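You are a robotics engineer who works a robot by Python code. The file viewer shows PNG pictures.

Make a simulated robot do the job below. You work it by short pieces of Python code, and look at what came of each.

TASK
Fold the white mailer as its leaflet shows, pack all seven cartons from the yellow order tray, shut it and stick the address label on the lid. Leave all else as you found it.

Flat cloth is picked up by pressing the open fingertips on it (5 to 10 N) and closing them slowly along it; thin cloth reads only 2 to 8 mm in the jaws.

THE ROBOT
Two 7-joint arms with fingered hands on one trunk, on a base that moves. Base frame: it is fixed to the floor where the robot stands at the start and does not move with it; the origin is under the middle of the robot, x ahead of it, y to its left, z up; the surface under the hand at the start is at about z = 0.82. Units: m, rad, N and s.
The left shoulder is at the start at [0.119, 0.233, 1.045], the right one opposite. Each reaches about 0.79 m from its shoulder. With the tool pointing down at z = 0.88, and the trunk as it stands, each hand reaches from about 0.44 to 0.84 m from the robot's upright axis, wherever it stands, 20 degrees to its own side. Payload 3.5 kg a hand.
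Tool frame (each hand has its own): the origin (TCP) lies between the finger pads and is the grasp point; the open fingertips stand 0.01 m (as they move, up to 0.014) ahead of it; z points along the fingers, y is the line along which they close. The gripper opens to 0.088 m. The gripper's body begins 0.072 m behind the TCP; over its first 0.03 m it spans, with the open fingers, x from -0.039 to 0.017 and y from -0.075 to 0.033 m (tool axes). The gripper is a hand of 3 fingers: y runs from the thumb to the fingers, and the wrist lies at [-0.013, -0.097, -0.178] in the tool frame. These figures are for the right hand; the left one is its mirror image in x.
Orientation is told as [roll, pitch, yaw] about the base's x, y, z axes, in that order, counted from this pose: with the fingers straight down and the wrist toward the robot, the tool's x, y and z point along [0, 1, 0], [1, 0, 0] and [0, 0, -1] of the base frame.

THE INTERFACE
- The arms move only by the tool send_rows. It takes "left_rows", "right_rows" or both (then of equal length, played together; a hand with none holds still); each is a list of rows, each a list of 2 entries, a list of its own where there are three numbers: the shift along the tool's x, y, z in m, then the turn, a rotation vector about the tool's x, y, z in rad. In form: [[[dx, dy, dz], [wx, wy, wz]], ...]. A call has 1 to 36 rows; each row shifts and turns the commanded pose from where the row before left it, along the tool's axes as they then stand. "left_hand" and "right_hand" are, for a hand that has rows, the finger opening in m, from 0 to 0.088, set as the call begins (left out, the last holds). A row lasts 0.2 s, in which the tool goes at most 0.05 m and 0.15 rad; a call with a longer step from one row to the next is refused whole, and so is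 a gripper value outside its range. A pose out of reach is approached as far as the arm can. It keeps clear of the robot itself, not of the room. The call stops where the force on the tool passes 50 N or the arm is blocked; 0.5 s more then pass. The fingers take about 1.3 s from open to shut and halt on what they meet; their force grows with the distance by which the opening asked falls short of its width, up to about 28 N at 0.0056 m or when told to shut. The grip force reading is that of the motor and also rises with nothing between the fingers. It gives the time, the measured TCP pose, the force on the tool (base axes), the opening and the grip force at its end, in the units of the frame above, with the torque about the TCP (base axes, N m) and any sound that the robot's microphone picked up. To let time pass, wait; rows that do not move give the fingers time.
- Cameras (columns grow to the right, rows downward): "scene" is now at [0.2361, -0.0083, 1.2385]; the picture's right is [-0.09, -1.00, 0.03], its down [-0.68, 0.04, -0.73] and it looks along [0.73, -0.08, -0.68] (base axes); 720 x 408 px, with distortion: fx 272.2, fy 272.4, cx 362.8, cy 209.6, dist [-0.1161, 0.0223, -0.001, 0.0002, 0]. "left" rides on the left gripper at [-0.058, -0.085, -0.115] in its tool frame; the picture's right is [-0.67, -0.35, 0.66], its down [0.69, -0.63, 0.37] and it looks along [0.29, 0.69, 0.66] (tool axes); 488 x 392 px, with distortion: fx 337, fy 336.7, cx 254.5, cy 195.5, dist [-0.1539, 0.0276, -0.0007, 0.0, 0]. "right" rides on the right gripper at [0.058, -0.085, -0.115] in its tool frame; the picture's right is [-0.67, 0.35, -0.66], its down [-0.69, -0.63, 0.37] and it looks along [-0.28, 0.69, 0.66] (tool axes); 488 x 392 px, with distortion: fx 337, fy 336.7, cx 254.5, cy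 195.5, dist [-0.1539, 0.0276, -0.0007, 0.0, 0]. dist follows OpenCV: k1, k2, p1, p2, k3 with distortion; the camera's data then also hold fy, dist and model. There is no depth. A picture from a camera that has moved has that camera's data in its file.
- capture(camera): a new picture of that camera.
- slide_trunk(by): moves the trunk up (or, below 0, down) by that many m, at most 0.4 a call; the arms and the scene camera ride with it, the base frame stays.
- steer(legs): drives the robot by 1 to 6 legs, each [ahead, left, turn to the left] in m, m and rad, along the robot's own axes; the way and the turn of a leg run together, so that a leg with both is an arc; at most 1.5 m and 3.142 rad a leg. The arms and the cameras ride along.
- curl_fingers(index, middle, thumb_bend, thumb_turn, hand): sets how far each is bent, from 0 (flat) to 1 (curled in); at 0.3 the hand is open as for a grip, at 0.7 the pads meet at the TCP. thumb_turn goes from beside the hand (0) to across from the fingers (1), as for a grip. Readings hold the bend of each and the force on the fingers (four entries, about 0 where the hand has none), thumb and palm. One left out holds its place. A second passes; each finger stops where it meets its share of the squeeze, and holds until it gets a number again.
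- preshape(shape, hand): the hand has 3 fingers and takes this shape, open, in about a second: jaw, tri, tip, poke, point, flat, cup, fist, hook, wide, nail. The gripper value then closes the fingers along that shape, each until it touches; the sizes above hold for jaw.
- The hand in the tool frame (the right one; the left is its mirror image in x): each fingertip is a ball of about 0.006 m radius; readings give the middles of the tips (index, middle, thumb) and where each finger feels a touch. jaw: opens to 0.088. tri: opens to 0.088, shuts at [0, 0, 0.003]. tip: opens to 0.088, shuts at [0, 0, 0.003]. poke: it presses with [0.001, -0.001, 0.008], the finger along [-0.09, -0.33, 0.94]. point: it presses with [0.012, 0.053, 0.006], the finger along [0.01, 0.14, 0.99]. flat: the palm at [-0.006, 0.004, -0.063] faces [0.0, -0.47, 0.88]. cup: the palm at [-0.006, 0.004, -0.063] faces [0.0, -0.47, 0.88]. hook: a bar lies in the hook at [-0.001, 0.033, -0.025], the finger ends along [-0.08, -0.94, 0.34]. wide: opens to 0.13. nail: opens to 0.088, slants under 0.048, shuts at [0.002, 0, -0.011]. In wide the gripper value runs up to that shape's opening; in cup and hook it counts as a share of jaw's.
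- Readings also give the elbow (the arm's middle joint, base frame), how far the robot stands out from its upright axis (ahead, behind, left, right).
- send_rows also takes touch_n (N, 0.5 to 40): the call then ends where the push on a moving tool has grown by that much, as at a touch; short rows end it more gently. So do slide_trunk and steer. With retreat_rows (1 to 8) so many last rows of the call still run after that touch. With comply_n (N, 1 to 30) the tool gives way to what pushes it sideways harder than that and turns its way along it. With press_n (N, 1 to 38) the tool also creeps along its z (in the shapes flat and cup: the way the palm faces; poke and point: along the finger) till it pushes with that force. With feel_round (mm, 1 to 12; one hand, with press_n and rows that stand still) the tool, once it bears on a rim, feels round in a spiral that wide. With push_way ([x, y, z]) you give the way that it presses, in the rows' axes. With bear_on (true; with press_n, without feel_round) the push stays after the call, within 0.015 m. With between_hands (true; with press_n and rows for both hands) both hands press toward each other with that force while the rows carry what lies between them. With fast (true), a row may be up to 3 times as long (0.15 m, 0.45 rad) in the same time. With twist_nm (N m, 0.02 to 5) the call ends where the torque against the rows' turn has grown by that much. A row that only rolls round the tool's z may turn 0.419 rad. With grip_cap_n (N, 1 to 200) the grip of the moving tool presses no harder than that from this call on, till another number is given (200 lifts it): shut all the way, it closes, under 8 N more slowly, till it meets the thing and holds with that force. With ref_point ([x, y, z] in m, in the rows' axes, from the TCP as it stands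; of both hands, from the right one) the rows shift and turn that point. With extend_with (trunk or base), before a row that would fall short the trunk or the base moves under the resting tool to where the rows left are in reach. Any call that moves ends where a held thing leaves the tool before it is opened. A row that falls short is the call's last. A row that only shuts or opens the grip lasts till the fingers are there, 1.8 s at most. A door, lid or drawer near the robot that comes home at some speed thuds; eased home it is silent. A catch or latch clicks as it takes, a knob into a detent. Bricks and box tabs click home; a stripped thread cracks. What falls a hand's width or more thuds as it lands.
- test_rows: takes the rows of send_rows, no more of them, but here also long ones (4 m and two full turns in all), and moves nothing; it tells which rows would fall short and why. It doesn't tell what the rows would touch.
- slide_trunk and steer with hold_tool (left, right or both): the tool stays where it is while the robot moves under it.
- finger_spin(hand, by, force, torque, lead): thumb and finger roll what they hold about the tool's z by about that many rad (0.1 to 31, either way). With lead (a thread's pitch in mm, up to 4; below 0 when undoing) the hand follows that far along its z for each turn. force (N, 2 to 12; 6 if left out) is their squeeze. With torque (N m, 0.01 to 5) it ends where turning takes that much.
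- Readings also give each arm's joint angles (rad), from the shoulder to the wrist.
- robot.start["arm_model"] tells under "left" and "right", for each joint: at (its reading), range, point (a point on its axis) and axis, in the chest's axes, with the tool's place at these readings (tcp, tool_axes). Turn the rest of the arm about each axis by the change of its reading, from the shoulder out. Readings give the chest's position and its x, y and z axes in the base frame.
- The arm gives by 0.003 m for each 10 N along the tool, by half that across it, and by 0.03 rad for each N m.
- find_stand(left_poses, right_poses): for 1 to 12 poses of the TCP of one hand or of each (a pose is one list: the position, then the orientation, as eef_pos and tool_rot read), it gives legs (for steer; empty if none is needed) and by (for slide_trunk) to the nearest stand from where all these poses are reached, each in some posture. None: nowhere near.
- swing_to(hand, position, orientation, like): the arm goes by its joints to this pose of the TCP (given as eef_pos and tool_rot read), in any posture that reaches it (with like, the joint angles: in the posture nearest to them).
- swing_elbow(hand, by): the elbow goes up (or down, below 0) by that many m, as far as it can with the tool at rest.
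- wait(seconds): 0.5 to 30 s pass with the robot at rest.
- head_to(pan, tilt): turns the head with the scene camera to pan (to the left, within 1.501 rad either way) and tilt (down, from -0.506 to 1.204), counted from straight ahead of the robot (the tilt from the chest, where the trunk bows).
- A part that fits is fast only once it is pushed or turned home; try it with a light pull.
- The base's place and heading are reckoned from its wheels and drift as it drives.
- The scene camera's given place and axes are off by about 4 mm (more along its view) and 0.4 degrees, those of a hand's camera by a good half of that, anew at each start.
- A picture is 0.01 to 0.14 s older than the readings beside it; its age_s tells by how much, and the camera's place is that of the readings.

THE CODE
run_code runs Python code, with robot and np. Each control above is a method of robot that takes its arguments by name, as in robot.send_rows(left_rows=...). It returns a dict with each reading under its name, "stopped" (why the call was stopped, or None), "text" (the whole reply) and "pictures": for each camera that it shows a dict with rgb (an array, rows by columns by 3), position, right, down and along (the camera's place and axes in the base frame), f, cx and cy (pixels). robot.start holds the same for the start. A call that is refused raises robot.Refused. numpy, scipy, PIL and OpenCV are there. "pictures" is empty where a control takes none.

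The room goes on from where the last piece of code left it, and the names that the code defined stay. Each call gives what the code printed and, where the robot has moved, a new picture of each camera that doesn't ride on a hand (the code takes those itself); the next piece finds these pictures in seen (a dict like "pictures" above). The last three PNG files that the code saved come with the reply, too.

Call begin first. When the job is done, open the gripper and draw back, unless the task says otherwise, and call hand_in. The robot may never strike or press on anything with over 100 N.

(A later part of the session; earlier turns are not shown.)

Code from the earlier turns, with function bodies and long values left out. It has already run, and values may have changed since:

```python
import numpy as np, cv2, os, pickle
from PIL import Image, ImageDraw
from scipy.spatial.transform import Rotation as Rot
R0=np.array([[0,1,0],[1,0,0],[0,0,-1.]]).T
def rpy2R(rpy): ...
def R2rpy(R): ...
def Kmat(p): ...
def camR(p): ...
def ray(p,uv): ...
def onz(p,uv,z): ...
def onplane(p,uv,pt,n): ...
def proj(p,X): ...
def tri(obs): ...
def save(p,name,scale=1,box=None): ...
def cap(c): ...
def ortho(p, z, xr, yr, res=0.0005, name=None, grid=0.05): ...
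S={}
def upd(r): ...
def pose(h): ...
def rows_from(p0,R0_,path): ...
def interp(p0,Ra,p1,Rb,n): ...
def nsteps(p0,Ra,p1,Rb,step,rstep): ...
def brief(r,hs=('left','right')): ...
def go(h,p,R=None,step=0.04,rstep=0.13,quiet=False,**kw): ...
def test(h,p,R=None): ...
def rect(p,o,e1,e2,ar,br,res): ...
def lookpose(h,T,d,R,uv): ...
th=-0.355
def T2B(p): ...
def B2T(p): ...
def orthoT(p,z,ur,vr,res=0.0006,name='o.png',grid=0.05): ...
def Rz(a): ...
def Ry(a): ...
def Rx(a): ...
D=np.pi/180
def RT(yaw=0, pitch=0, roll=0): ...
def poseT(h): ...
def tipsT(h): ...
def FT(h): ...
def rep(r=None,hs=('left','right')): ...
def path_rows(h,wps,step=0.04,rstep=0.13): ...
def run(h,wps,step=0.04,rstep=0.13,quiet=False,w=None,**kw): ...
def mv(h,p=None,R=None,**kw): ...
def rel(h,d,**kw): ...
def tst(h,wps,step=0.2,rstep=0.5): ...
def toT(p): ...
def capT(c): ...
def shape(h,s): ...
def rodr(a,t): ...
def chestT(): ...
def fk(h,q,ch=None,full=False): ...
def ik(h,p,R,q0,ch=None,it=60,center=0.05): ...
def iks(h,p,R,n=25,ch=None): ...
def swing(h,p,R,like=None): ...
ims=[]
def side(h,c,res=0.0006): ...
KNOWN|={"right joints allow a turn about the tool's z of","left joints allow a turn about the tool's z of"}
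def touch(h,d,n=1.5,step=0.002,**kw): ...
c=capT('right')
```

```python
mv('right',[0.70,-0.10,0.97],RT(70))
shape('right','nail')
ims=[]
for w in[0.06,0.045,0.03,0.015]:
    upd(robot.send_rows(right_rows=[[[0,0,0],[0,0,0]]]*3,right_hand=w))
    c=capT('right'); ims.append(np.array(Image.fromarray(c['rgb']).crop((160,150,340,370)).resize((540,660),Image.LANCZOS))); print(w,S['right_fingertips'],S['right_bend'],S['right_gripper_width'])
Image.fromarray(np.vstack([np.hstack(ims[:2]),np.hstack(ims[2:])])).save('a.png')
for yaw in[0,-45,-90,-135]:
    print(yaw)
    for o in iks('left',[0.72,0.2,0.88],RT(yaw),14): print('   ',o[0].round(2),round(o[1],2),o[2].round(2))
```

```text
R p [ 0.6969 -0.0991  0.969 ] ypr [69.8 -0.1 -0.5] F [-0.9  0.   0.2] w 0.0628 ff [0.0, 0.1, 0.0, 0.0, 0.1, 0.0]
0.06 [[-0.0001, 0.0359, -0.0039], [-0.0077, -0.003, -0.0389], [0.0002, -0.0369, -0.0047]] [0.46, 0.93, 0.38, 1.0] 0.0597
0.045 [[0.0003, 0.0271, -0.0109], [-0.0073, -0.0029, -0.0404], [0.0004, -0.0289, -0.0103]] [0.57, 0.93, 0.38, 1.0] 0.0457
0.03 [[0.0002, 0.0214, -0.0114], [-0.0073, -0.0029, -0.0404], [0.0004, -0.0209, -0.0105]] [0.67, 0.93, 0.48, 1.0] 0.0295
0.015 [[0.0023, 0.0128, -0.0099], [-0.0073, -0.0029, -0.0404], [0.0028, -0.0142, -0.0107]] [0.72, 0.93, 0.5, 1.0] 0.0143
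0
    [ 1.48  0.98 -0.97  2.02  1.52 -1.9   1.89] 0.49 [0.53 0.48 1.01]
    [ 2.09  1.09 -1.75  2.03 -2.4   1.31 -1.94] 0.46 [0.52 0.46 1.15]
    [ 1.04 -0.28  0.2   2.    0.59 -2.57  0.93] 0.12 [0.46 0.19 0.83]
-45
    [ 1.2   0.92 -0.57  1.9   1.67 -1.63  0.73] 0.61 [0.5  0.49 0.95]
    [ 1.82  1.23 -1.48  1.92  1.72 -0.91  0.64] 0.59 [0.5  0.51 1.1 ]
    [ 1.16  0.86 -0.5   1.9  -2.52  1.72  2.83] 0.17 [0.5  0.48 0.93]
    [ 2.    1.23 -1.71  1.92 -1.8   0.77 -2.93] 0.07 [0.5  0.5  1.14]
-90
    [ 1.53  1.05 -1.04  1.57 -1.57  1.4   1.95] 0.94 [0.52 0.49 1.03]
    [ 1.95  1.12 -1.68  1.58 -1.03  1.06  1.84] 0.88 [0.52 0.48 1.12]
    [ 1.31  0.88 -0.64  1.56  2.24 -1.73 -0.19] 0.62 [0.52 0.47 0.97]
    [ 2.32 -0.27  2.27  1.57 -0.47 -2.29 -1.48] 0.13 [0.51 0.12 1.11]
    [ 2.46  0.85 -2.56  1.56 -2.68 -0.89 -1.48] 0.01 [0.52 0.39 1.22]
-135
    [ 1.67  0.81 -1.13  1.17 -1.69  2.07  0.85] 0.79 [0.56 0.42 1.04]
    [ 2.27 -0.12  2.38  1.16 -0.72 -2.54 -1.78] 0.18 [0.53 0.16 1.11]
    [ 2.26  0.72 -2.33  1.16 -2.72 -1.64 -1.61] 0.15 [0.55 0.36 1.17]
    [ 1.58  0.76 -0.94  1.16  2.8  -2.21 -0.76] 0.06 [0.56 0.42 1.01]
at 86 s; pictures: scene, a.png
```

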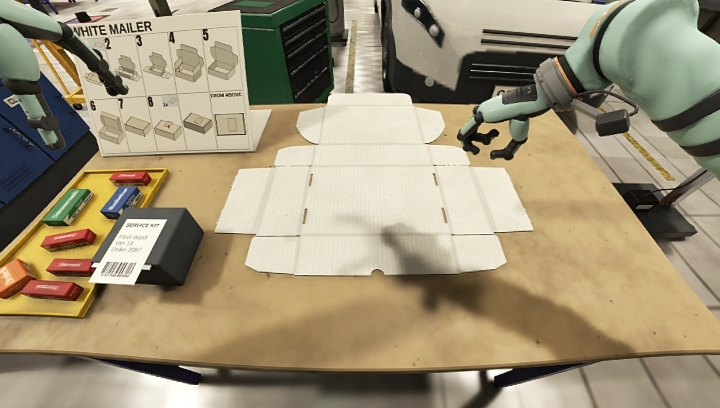

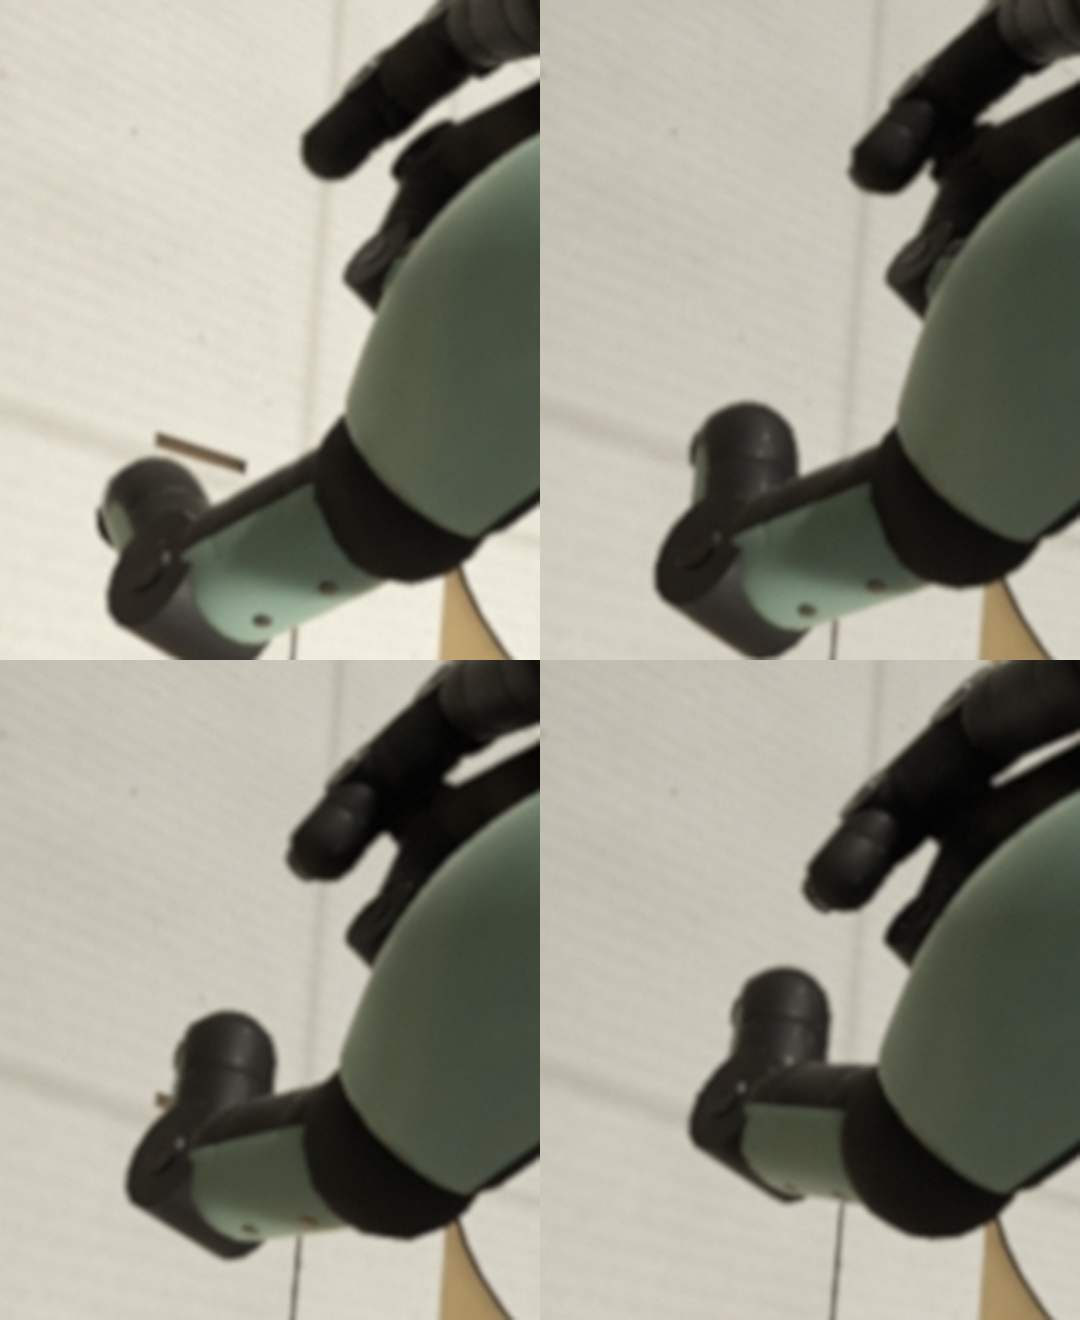

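```python
R=RT(90,0,0)
for p in[[0.52,0.08,1.14],[0.55,0.08,1.12]]:
    for roll in[0,-25,25]:
        R=RT(90,0,roll); print(p,roll,R[:,0].round(2),tst('right',[(p,R)]))
print(capT('scene')['position'])
```

```text
[0.52, 0.08, 1.14] 0 [-1.  0.  0.] every row is in reach
[0.52, 0.08, 1.14] -25 [-0.91  0.   -0.42] every row is in reach
[0.52, 0.08, 1.14] 25 [-0.91  0.    0.42] every row is in reach
[0.55, 0.08, 1.12] 0 [-1.  0.  0.] every row is in reach
[0.55, 0.08, 1.12] -25 [-0.91  0.   -0.42] every row is in reach
[0.55, 0.08, 1.12] 25 [-0.91  0.    0.42] every row is in reach
[0.3891 0.0802 1.2273]
at 86 s; pictures: scene
```

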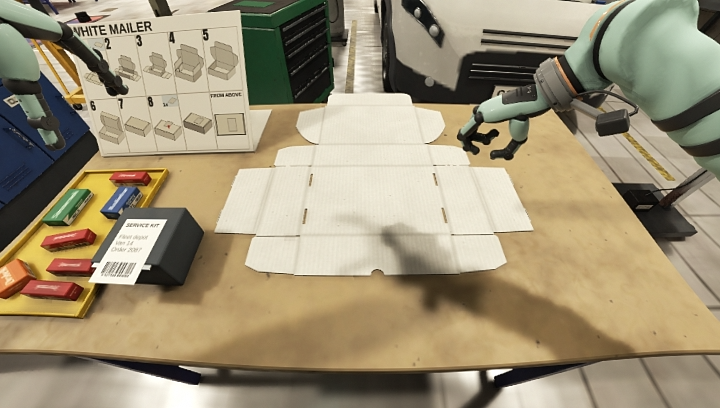

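```python
run('right',[([0.62,0.03,1.08],RT(90,0,15)),([0.515,0.08,1.135],RT(90,0,33))])
def side2(h,c,res=0.00016):
    p,R=poseT(h)
    im=rect(c,p,R[:,1],-R[:,2],(-0.055,0.055),(-0.02,0.05),res).copy()
    for t in S[h+'_fingertips']:
        cv2.drawMarker(im,(int((t[1]+0.055)/res),int((0.05+t[2])/res)),(255,0,0))
    cv2.drawMarker(im,(int(0.055/res),int(0.05/res)),(255,0,255))
    return im
ims=[]
for w in[0.045,0.03,0.015,0.002]:
    upd(robot.send_rows(right_rows=[[[0,0,0],[0,0,0]]]*3,right_hand=w))
    ims.append(side2('right',capT('scene')))
shape('right','jaw')
for w in[0.06,0.01]:
    upd(robot.send_rows(right_rows=[[[0,0,0],[0,0,0]]]*6,right_hand=w))
    ims.append(side2('right',capT('scene')))
Image.fromarray(np.vstack([np.hstack(ims[:2]),np.hstack(ims[2:4]),np.hstack(ims[4:])])).save('a.png')
```

```text
R p [0.5615 0.059  1.1097] ypr [89.9 -0.2 25.3] F [ 0.6 -0.4  0.2] w 0.0144 ff [0.0, 0.0, 0.1, 0.0, 0.0, 0.0]
   >> right hand out of reach, approached as far as the arm can: row 8 (row 8: joint 5 at its end (1 is at the shoulder); short by 0.022 m and 0.052 rad)
at 100 s; pictures: scene, a.png
```

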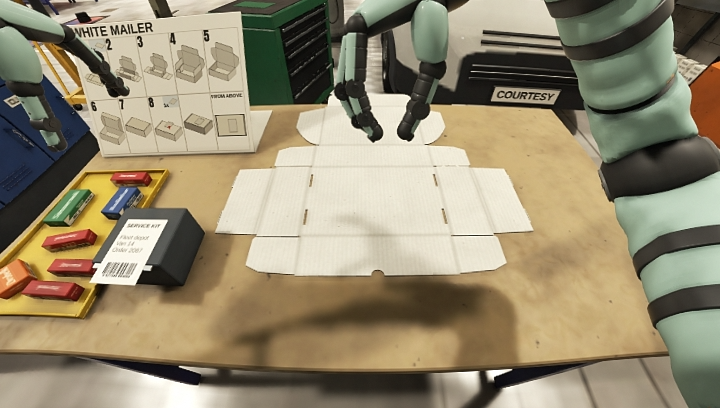

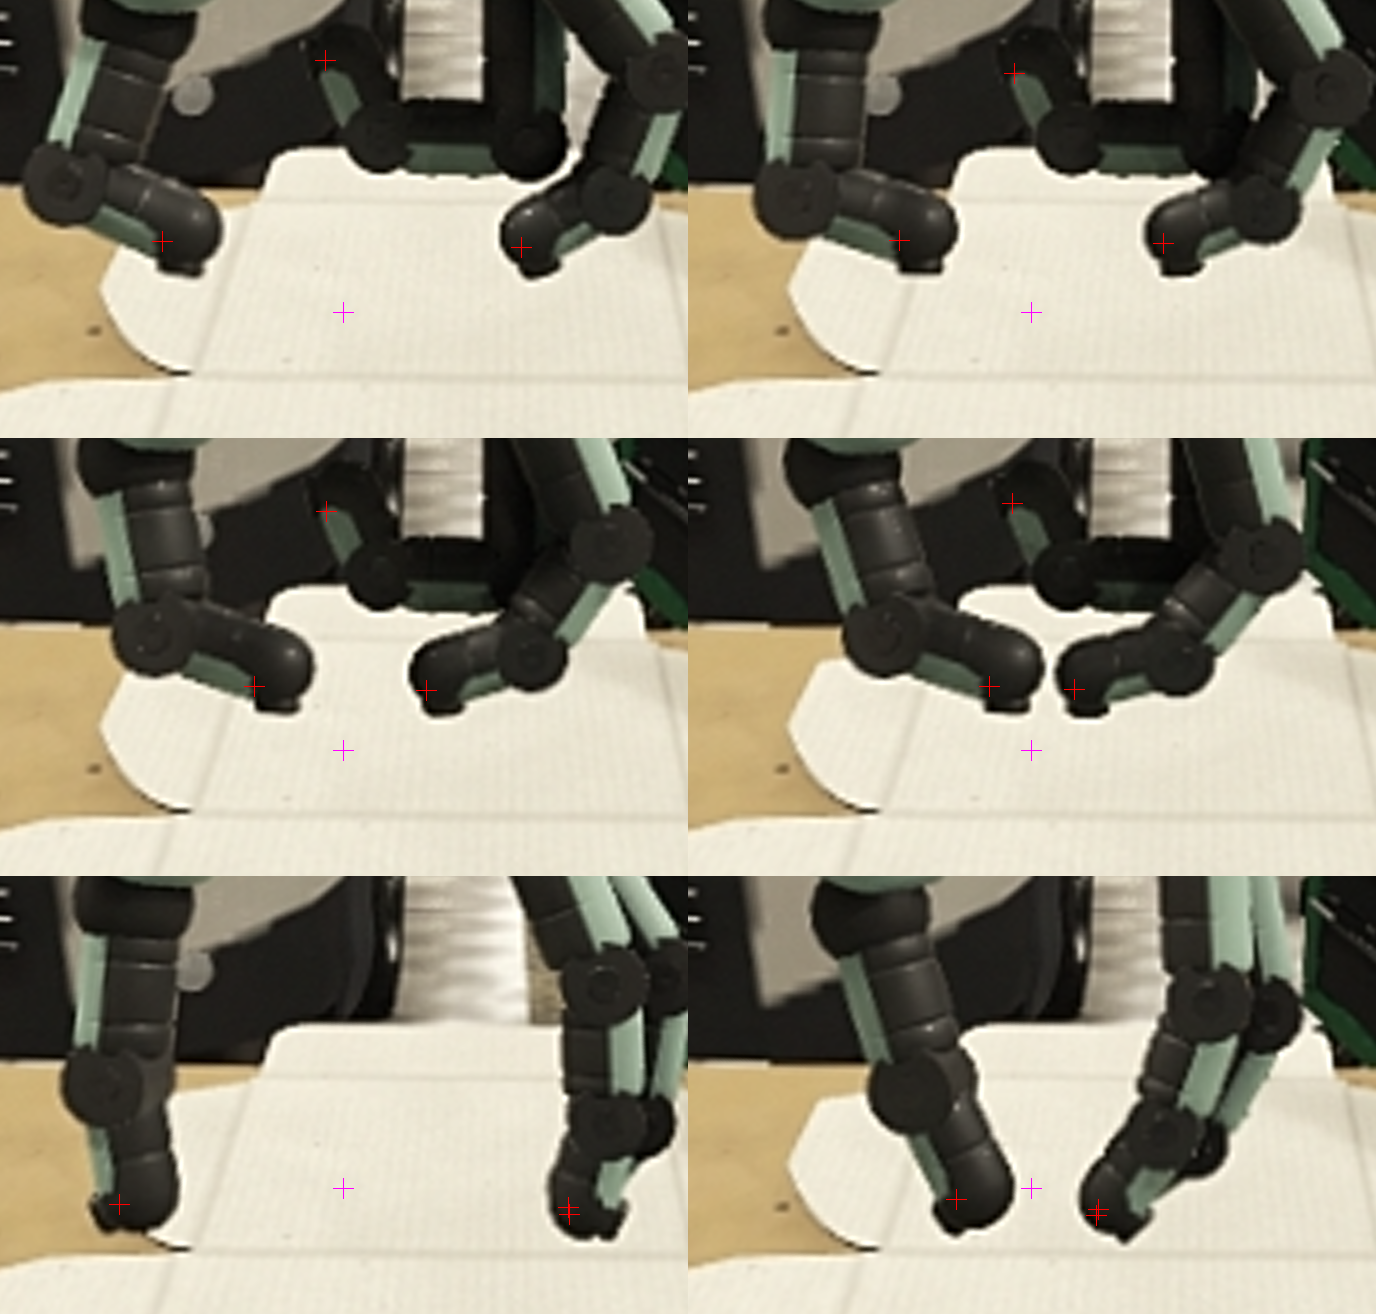

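```python
run('right',[([0.62,0.0,1.05],RT(80)),([0.66,-0.12,1.0],RT(40,20))])
mv('left',[0.66,0.24,1.0],RT(-40,20))
cr=capT('right'); cl=capT('left')
mv('right',[0.62,-0.3,1.0],RT(30,0),quiet=True); mv('left',[0.62,0.40,1.02],RT(-30,0),quiet=True)
cs=capT('scene')
ims=[ortho(c,0.8228,(0.55,0.95),(-0.26,0.38),0.0005,n) for c,n in((cr,'a.png'),(cl,'b.png'),(cs,'c.png'))]
```

```text
R p [ 0.6598 -0.1204  1.0019] ypr [39.9 20.4 -0.3] F [ 1.1  0.1 -0.4] w 0.0116 ff [0.1, 0.0, 0.1, 0.1, 0.0, 0.0]
L p [0.6587 0.2397 0.9998] ypr [-40.   20.2   0.2] F [ 0.4 -0.2  0.4] w 0.0879 ff [0.0, 0.0, 0.1, 0.1, 0.0, 0.0]
at 108 s; pictures: scene, a.png, b.png, c.png
```

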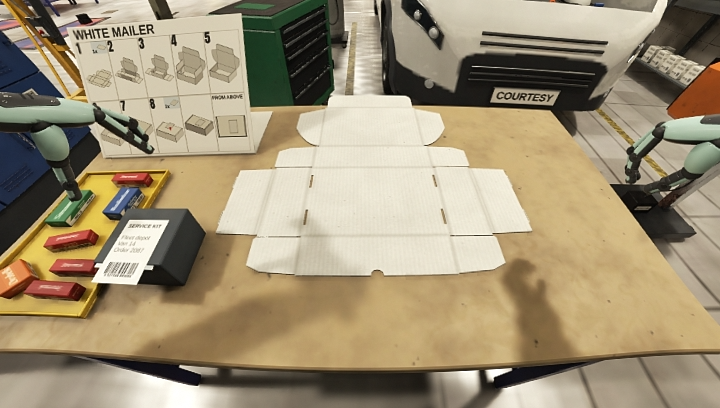

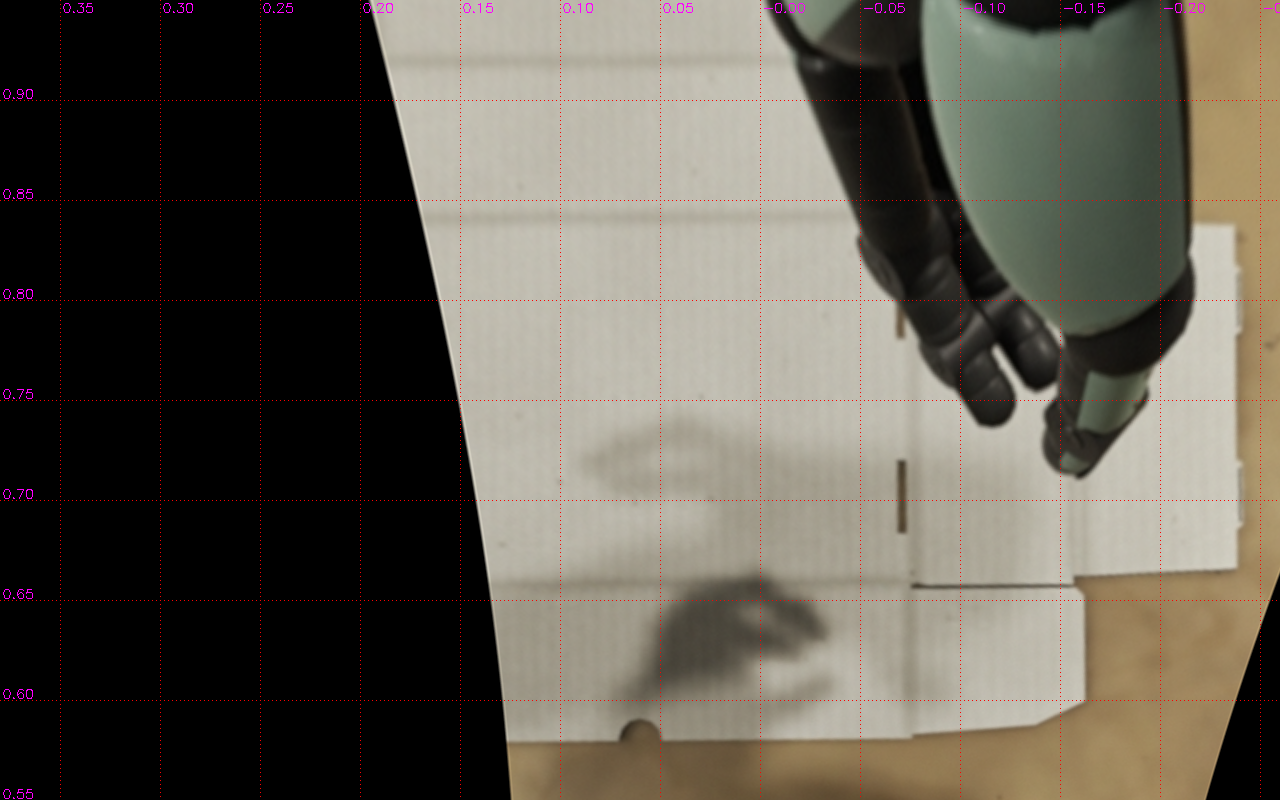

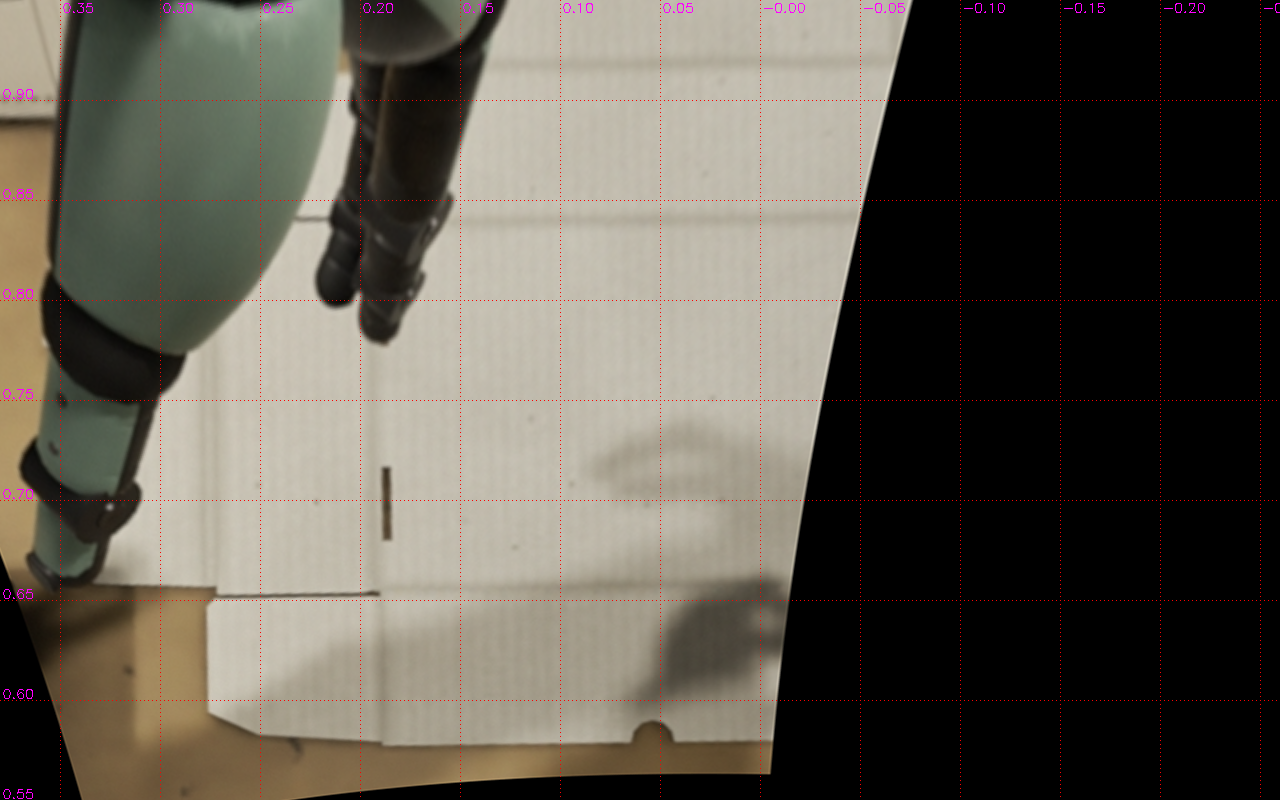

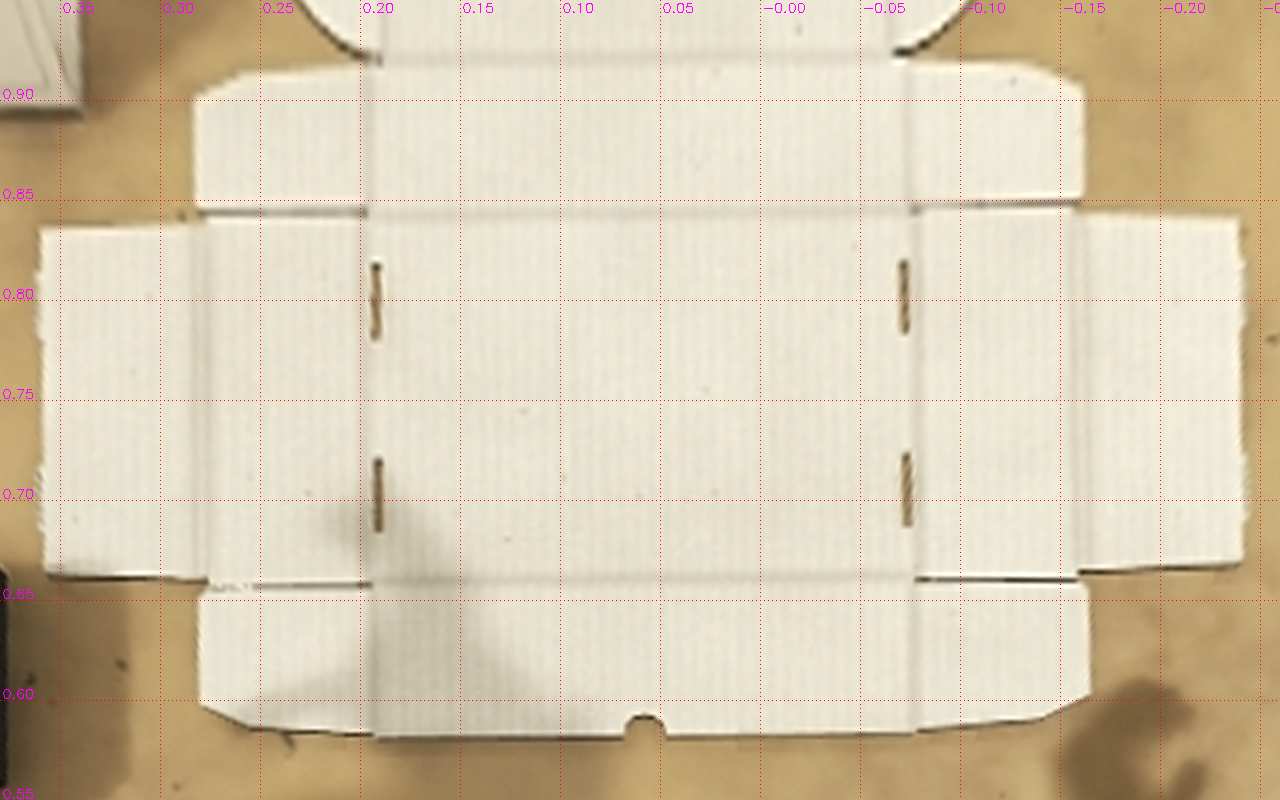

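```python
Z0=[[0,0,0],[0,0,0]]
def still(h,n=2,**kw):
    r=upd(robot.send_rows(**{h+'_rows':[Z0]*n},**kw)); return r
mv('left',[0.775,0.13,0.90],RT(-75),w=0.02)
mv('left',[0.775,0.13,0.838],RT(-75))
r=still('left',4,press_n=8,bear_on=True); rep(r); print(tipsT('left'))
shape('right','nail'); still('right',3,right_hand=0.04)
r=upd(robot.curl_fingers(index=0.1,middle=0.1,hand='right')); print(S['right_fingertips'],S['right_bend'])
print(tst('right',[([0.585,0.0,0.90],RT(10)),([0.585,0.0,0.82],RT(10))]))
```

```text
STOP: stopped in row 8 (left hand): the arm was blocked (forearm on something outside); the commanded pose is now the measured one
L p [0.7314 0.2104 0.935 ] ypr [-61.9   0.8  -0.6] F [-0.9 -0.3 -0.3] w 0.0154 ff [0.0, 0.0, 0.0, 0.0, 0.0, 0.1]
   >> the left forearm leant on something, up to 15 N
   >> stops so far: 1
STOP: stopped in row 2 (left hand): the arm was blocked (forearm on something outside); the commanded pose is now the measured one
L p [0.7336 0.2074 0.9342] ypr [-62.1   0.7  -0.2] F [-0.   0.6 -0.1] w 0.0194 ff [0.0, 0.0, 0.0, 0.0, 0.0, 0.0]
   >> the left forearm leant on something, up to 45 N
   >> hardest press of base, trunk or arm so far: 31 N
   >> stops so far: 2
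L p [0.7333 0.2095 0.9225] ypr [-61.9   0.7  -0.3] F [-0.6 -0.9  0.6] w 0.0194 ff [0.0, 0.0, 0.1, 0.0, 0.1, 0.0]
R p [ 0.6204 -0.2987  1.0027] ypr [29.9  0.1  0.1] F [ 0.4 -0.4  0. ] w 0.0116 ff [0.1, 0.1, 0.0, 0.0, 0.0, 0.1]
   >> left_mean force: [0.11, 0.06, -0.01]
   >> left_still pressing with: 8
   >> right_mean force: [-0.34, 0.1, 0.05]
   >> hardest press of base, trunk or arm so far: 31 N
   >> stops so far: 2
[[0.7367 0.1932 0.9182]
 [0.7489 0.1999 0.9194]
 [0.7248 0.2242 0.9195]]
[[0.0075, 0.0659, -0.007], [-0.0094, 0.0513, -0.0038], [0.0006, -0.0272, -0.0109]] [0.17, 0.3, 0.38, 1.0]
every row is in reach
at 118 s; hardest press of base, trunk or arm so far: 50 N; pictures: scene
```

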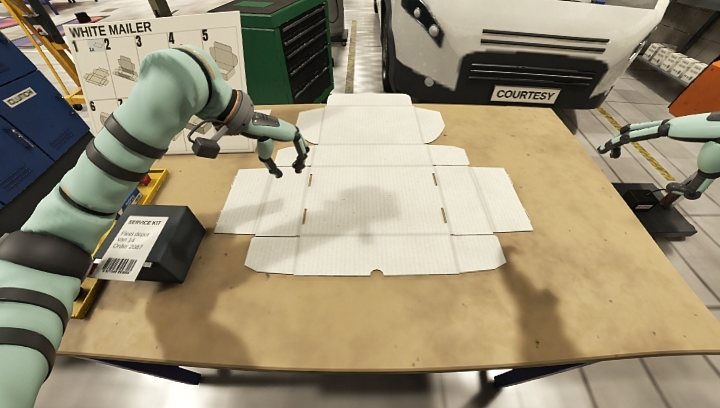

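```python
print(B2T(S['left_elbow']),S['left_joint angles']); print(fk('left',S['left_joint angles'],full=True)[2])
r=rel('left',[0,0,0.08],step=0.02)
print(B2T(S['left_elbow']))
r=upd(robot.swing_elbow(hand='left',by=0.15)); rep(r); print(B2T(S['left_elbow']),S['left_joint angles'])
```

```text
[0.5156 0.4795 0.9585] [1.262, 0.885, -0.489, 1.724, 1.955, -1.742, 0.372]
[[0.252  0.2516 1.0288]
 [0.2738 0.3149 1.0362]
 [0.3407 0.3694 1.0093]
 [0.5159 0.4791 0.9592]
 [0.59   0.4312 0.9969]
 [0.6961 0.2982 1.0908]
 [0.7114 0.2693 1.0466]]
L p [0.7344 0.2101 0.99  ] ypr [-61.9   0.7  -0.3] F [ 0.7 -0.3  0.3] w 0.0194 ff [0.1, 0.1, 0.0, 0.1, 0.0, 0.0]
   >> hardest press of base, trunk or arm so far: 50 N
   >> stops so far: 4
[0.5289 0.4778 1.0189]
L p [0.7358 0.2091 0.9868] ypr [-62.    0.7  -0.5] F [-0.4  0.8 -0.3] w 0.0193 ff [0.0, 0.0, 0.1, 0.1, 0.0, 0.0]
R p [ 0.622  -0.2984  1.0001] ypr [29.9  0.3  0.2] F [-0.7  0.1  0.7] w 0.0837 ff [0.0, 0.1, 0.0, 0.1, 0.0, 0.0]
   >> hardest press of base, trunk or arm so far: 50 N
   >> stops so far: 4
[0.4889 0.498  1.1619] [2.049, 1.227, -1.522, 1.662, 2.388, -1.108, 0.016]
at 121 s; hardest press of base, trunk or arm so far: 50 N; pictures: scene
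```

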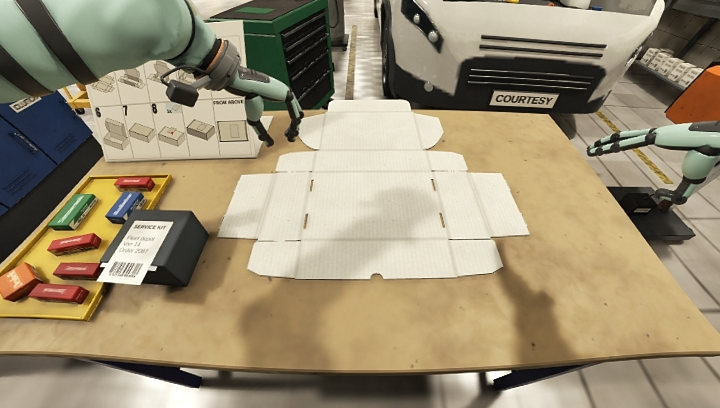

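```python
c2=capT('scene')
a=ortho(cs,0.91,(0.48,0.75),(0.33,0.6),0.0005,None,0.05); b=ortho(c2,0.91,(0.48,0.75),(0.33,0.6),0.0005,None,0.05)
a2=ortho(cs,0.8205,(0.48,0.75),(0.33,0.6),0.0005,None,0.05); b2=ortho(c2,0.8205,(0.48,0.75),(0.33,0.6),0.0005,None,0.05)
Image.fromarray(np.vstack([np.hstack([a,b]),np.hstack([a2,b2])])).save('a.png')
print(chestT(),S['trunk travel left (down, up)'],S['robot x, y, heading'])
h5=r'''
class Halt(Exception): pass
KNOWN|={'hardest press of base, trunk or arm so far','stops so far'}
def elb(h): return Rz(th).T@np.array(S[h+'_elbow'])
def rep(r=None,hs=('left','right')):
    if r is not None and r.get('stopped'): print('STOP:',r['stopped'][:140])
    for h in hs:
        p,R=poseT(h); e=Rot.from_matrix(R@R0.T).as_euler('xyz')[::-1]/D
        print(h[0].upper(),'p',p,'ypr',e.round(1),'F',FT(h).round(1),'w',S[h+'_gripper_width'],'ff',S.get(h+'_finger forces'),'elb',elb(h).round(2))
    if r is not None:
        for l in r['text'].split('\n'):
            k=l.split(':')[0]
            if k not in KNOWN and not l.startswith('at ') and l.strip() and not (r.get('stopped') and r['stopped'] in l): print('   >>',l)
ELBMIN={'left':1.03,'right':0.97}
def check(r,hs,allow_touch=False):
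    t=r['text']
    if r['stopped'] and not (allow_touch and 'as much as was asked' in r['stopped']): rep(r); raise Halt('stopped')
    if 'out of reach' in t or 'leant' in t: rep(r); raise Halt('reach/lean')
    for h in hs:
        if elb(h)[2]<ELBMIN[h]: rep(r); raise Halt('low elbow '+h)
def run(h,wps,step=0.04,rstep=0.13,quiet=False,w=None,**kw):
    rows=path_rows(h,wps,step,rstep)
    if w is not None: kw[h+'_hand']=w
    ch=36
    for i in range(0,len(rows),ch):
        r=upd(robot.send_rows(**{h+'_rows':rows[i:i+ch]},**kw))
        check(r,(h,),'touch_n' in kw)
        if r['stopped']: break
    if not quiet: rep(r,(h,))
    return r
def still(h,n=2,**kw):
    r=upd(robot.send_rows(**{h+'_rows':[[[0,0,0],[0,0,0]]]*n},**kw)); check(r,(h,),'touch_n' in kw); return r
def elbow_to(h,z):
    d=z-elb(h)[2]
    if abs(d)>0.015: r=upd(robot.swing_elbow(hand=h,by=float(d))); check(r,())
def predict(h,wps):
    p,R=poseT(h); q=np.array(S[h+'_joint angles']); zmin=9; mm=9; em=0
    for pp,Q in wps:
        pp=p if pp is None else np.array(pp,float); Q=R if Q is None else Q
        for a,b in interp(p,R,pp,Q,nsteps(p,R,pp,Q,0.04,0.15)):
            q,e,m=ik(h,a,b,q,it=8,center=0); zmin=min(zmin,fk(h,q,full=True)[2][3][2]); mm=min(mm,m); em=max(em,e)
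        p,R=pp,Q
    return dict(elb=fk(h,q,full=True)[2][3].round(2),zmin=round(zmin,3),margin=round(mm,2),err=round(em,4),q=q.round(2))
'''
open('/workdir/h5.py','w').write(h5); exec(h5)
print(predict('left',[([0.775,0.13,0.83],RT(-75))]))
```

```text
(array([0.2161, 0.0789, 1.0474]), array([[ 0.962 , -0.0013,  0.2733],
       [ 0.0015,  1.    , -0.0003],
       [-0.2732,  0.0008,  0.9619]])) [-0.125, 0.329] [0.1765, 0.0168, -0.357]
{'elb': array([0.56, 0.42, 1.06]), 'zmin': np.float64(1.063), 'margin': 0.51, 'err': np.float64(0.0), 'q': array([ 1.74,  0.83, -1.49,  1.33,  2.29, -0.94, -0.38])}
at 121 s; hardest press of base, trunk or arm so far: 50 N; pictures: a.png
```

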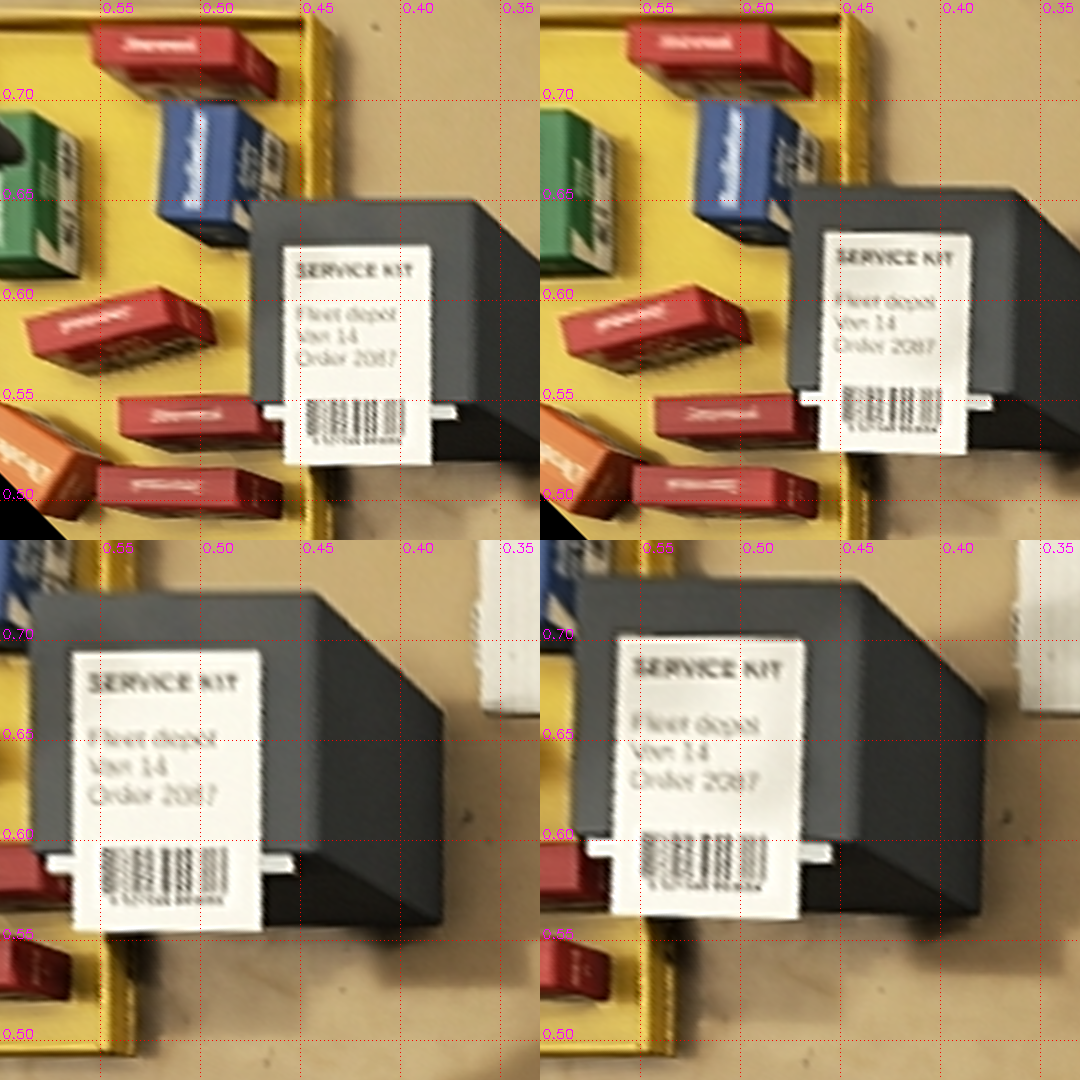

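```python
r=upd(robot.slide_trunk(by=0.08)); rep(r); print(chestT(),S['trunk travel left (down, up)'],S['right_fingertips'],S['right_bend'])
print(predict('left',[([0.775,0.13,0.83],RT(-75))]))
print(predict('right',[([0.585,0.0,0.83],RT(10))]))
```

```text
L p [0.7352 0.2084 1.0675] ypr [-62.1   0.6  -0.2] F [-0.1  0.2  0.6] w 0.0193 ff [0.0, 0.1, 0.0, 0.0, 0.1, 0.0] elb [0.49 0.49 1.18]
R p [ 0.621  -0.2995  1.0797] ypr [29.9  0.2  0.2] F [-0.4  0.7 -0.2] w 0.0837 ff [0.0, 0.1, 0.0, 0.0, 0.0, 0.1] elb [ 0.28 -0.46  1.18]
(array([0.1794, 0.0779, 1.1356]), array([[ 0.9875, -0.0013,  0.1573],
       [ 0.0013,  1.    , -0.0006],
       [-0.1573,  0.0008,  0.9876]])) [-0.214, 0.241] [[0.0077, 0.0714, -0.0111], [-0.0096, 0.0771, -0.0065], [0.0006, -0.0272, -0.0109]] [0.1, 0.1, 0.38, 1.0]
{'elb': array([0.52, 0.37, 1.05]), 'zmin': np.float64(1.045), 'margin': 0.7, 'err': np.float64(0.0), 'q': array([ 1.3 ,  0.51, -1.03,  0.93,  2.01, -1.17, -0.52])}
{'elb': array([ 0.43, -0.31,  0.97]), 'zmin': np.float64(0.965), 'margin': 0.17, 'err': np.float64(0.0), 'q': array([ 0.86,  0.72, -1.01,  2.2 ,  1.  , -1.9 ,  1.82])}
at 123 s; hardest press of base, trunk or arm so far: 50 N; pictures: scene
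```

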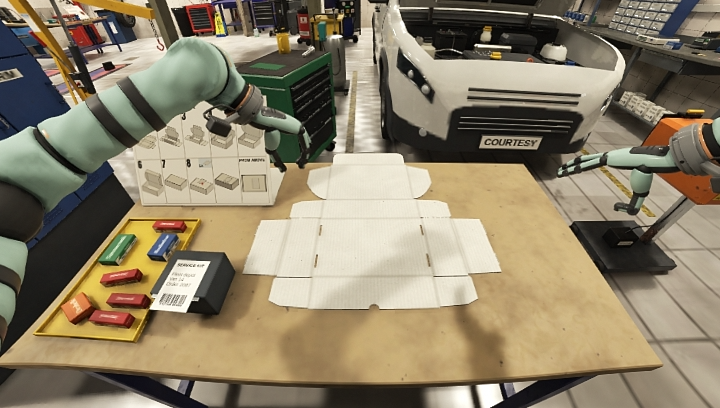

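```python
c=capT('scene'); print(onz(c,[(525,165),(662,368),(0,365)],0.8205))
mv('left',[0.66,0.33,1.08],RT(-45))
shape('right','jaw')
mv('right',[0.70,0.0,0.98],RT(55),w=0.08)
elbow_to('right',1.13)
print(predict('right',[([0.73,0.06,0.83],RT(55)),([0.73,-0.12,0.83],RT(55))]))
mv('right',[0.73,0.06,0.87],RT(55))
mv('right',[0.73,0.06,0.836],RT(55))
r=still('right',3,press_n=5); rep(r,('right',)); print(tipsT('right'))
r=rel('right',[0,-0.04,0],step=0.01,press_n=5)
ortho(capT('scene'),0.8228,(0.55,1.2),(-0.5,0.40),0.0007,'a.png');
```

```text
[[ 1.1109 -0.4984  0.8205]
 [ 0.4391 -0.4904  0.8205]
 [ 0.4394  0.7804  0.8205]]
L p [0.66   0.331  1.0795] ypr [-44.9   0.2  -0. ] F [-0.3  0.1 -0.2] w 0.0194 ff [0.0, 0.0, 0.0, 0.0, 0.0, 0.1] elb [0.37 0.58 1.21]
R p [ 0.6987 -0.0011  0.9797] ypr [54.8  0.3 -0.1] F [-0.6 -0.1 -0.1] w 0.0797 ff [0.0, 0.0, 0.0, 0.0, 0.1, 0.1] elb [ 0.49 -0.31  1.07]
{'elb': array([ 0.44, -0.36,  1.05]), 'zmin': np.float64(1.039), 'margin': 0.82, 'err': np.float64(0.0), 'q': array([ 1.05,  1.  , -0.99,  1.48,  1.81, -0.97, -0.16])}
R p [0.7294 0.0609 0.8696] ypr [54.8 -0.3  0.2] F [-0.2  0.   0.6] w 0.0797 ff [0.0, 0.0, 0.0, 0.0, 0.1, 0.1] elb [ 0.51 -0.26  1.06]
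R p [0.7317 0.0606 0.836 ] ypr [54.8  0.1 -0. ] F [0.1 0.5 0. ] w 0.0797 ff [0.0, 0.0, 0.1, 0.0, 0.0, 0.0] elb [ 0.51 -0.25  1.04]
R p [0.7319 0.0603 0.8335] ypr [54.8 -0.3 -0.1] F [ 0.2 -1.5  4.2] w 0.0791 ff [0.0, 3.9, 0.0, 0.0, 0.0, 0.0] elb [ 0.5  -0.25  1.04]
   >> left_mean force: [-0.01, 0.05, 0.02]
   >> right_mean force: [-0.42, -0.28, 1.38]
   >> right_touch: [-, [-0.0083, 0.0472, 0.0102], -]
[[0.754  0.1012 0.831 ]
 [0.7659 0.0913 0.8304]
 [0.7047 0.0215 0.8316]]
R p [0.7312 0.0212 0.8315] ypr [54.9 -0.5 -0.1] F [-0.3  0.8  3.9] w 0.0795 ff [0.0, 4.3, 0.0, 0.0, 0.7, 0.1] elb [ 0.49 -0.28  1.04]
   >> right_touch: [-, [-0.0078, 0.0503, 0.0082], [-0.0004, -0.0459, 0.0078]]
at 133 s; hardest press of base, trunk or arm so far: 50 N; pictures: scene, a.png
```

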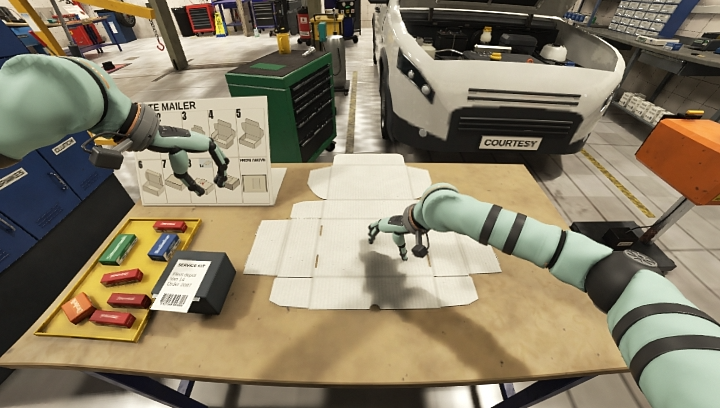

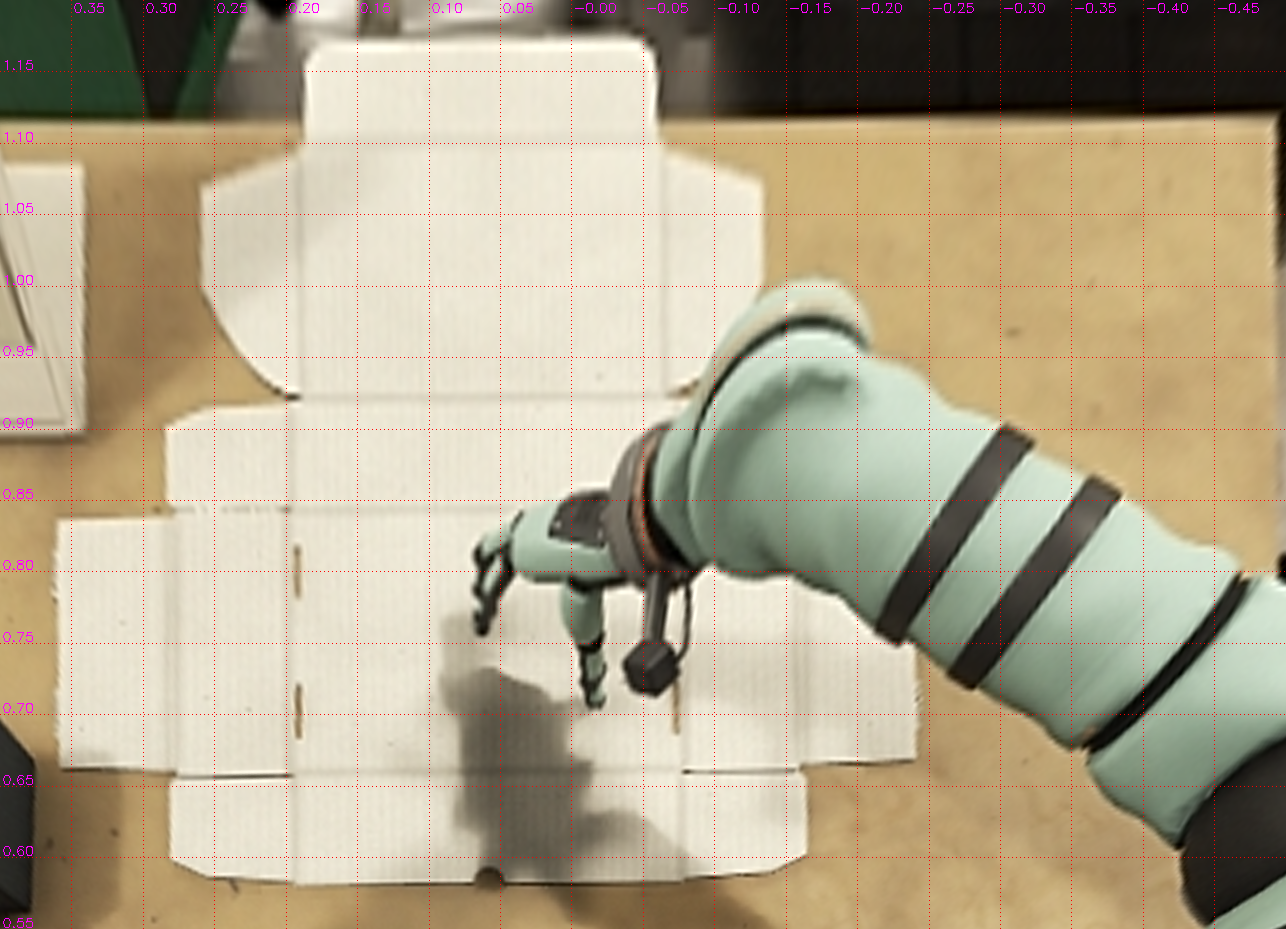

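```python
rel('right',[0,0,0.04],quiet=True)
shape('right','flat')
upd(robot.curl_fingers(index=0.14,middle=0.07,hand='right')); upd(robot.wait(seconds=0.5)); print(S['right_fingertips'],S['right_bend'])
def tipto(h,i,X,R): 
    t=np.array(S[h+'_fingertips']); t=t[i] if isinstance(i,int) else t[list(i)].mean(0)
    return np.array(X,float)-R@t
R=RT(60,-5)
mv('right',tipto('right',1,[0.755,0.05,0.86],R),R)
mv('right',tipto('right',1,[0.755,0.05,0.832],R),R,step=0.01)
r=still('right',5,press_n=5,push_way=list(R.T@[0,0,-1])); rep(r,('right',)); print(tipsT('right'))
r=rel('right',[0,-0.04,0],step=0.01,press_n=5,push_way=list(R.T@[0,0,-1]))
ortho(capT('scene'),0.8228,(0.55,1.2),(-0.5,0.40),0.0007,'a.png');
```

```text
[[0.0072, 0.0653, -0.0063], [-0.0087, 0.0817, -0.0085], [0.0346, 0.047, -0.0394]] [0.16, 0.07, 0.32, 0.0]
R p [ 0.7078 -0.0158  0.8426] ypr [60.  -4.9 -0.1] F [-0.1 -0.8 -0.4] w 0.0328 ff [0.0, 0.0, 0.0, 0.0, 0.0, 0.0] elb [ 0.47 -0.33  1.04]
R p [ 0.7075 -0.0146  0.8172] ypr [60.  -5.1  0.2] F [-0.3 -0.9  0.6] w 0.0328 ff [0.2, 0.0, 0.0, 0.0, 0.1, 0.0] elb [ 0.46 -0.32  1.02]
R p [ 0.7067 -0.0154  0.814 ] ypr [60.  -6.   0.2] F [-0.5  0.8  6.2] w 0.0328 ff [6.9, 0.0, 0.0, 0.1, 0.0, 0.0] elb [ 0.46 -0.32  1.02]
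   >> left_mean force: [0.0, -0.13, -0.25]
   >> right_mean force: [0.11, -0.14, 3.11]
   >> right_touch: [[0.0071, 0.0662, -0.0032], -, -]
[[0.7331 0.0445 0.8286]
 [0.7544 0.0499 0.831 ]
 [0.6981 0.0387 0.8582]]
R p [ 0.7077 -0.0549  0.8106] ypr [60.1 -5.8  0.1] F [0.9 1.5 4.4] w 0.0321 ff [2.2, 2.0, 0.0, 0.0, 0.0, 0.0] elb [ 0.44 -0.34  1.02]
   >> right_touch: [[0.0074, 0.0699, -0.0061], [-0.0089, 0.0806, -0.0049], -]
at 141 s; hardest press of base, trunk or arm so far: 50 N; pictures: scene, a.png
```

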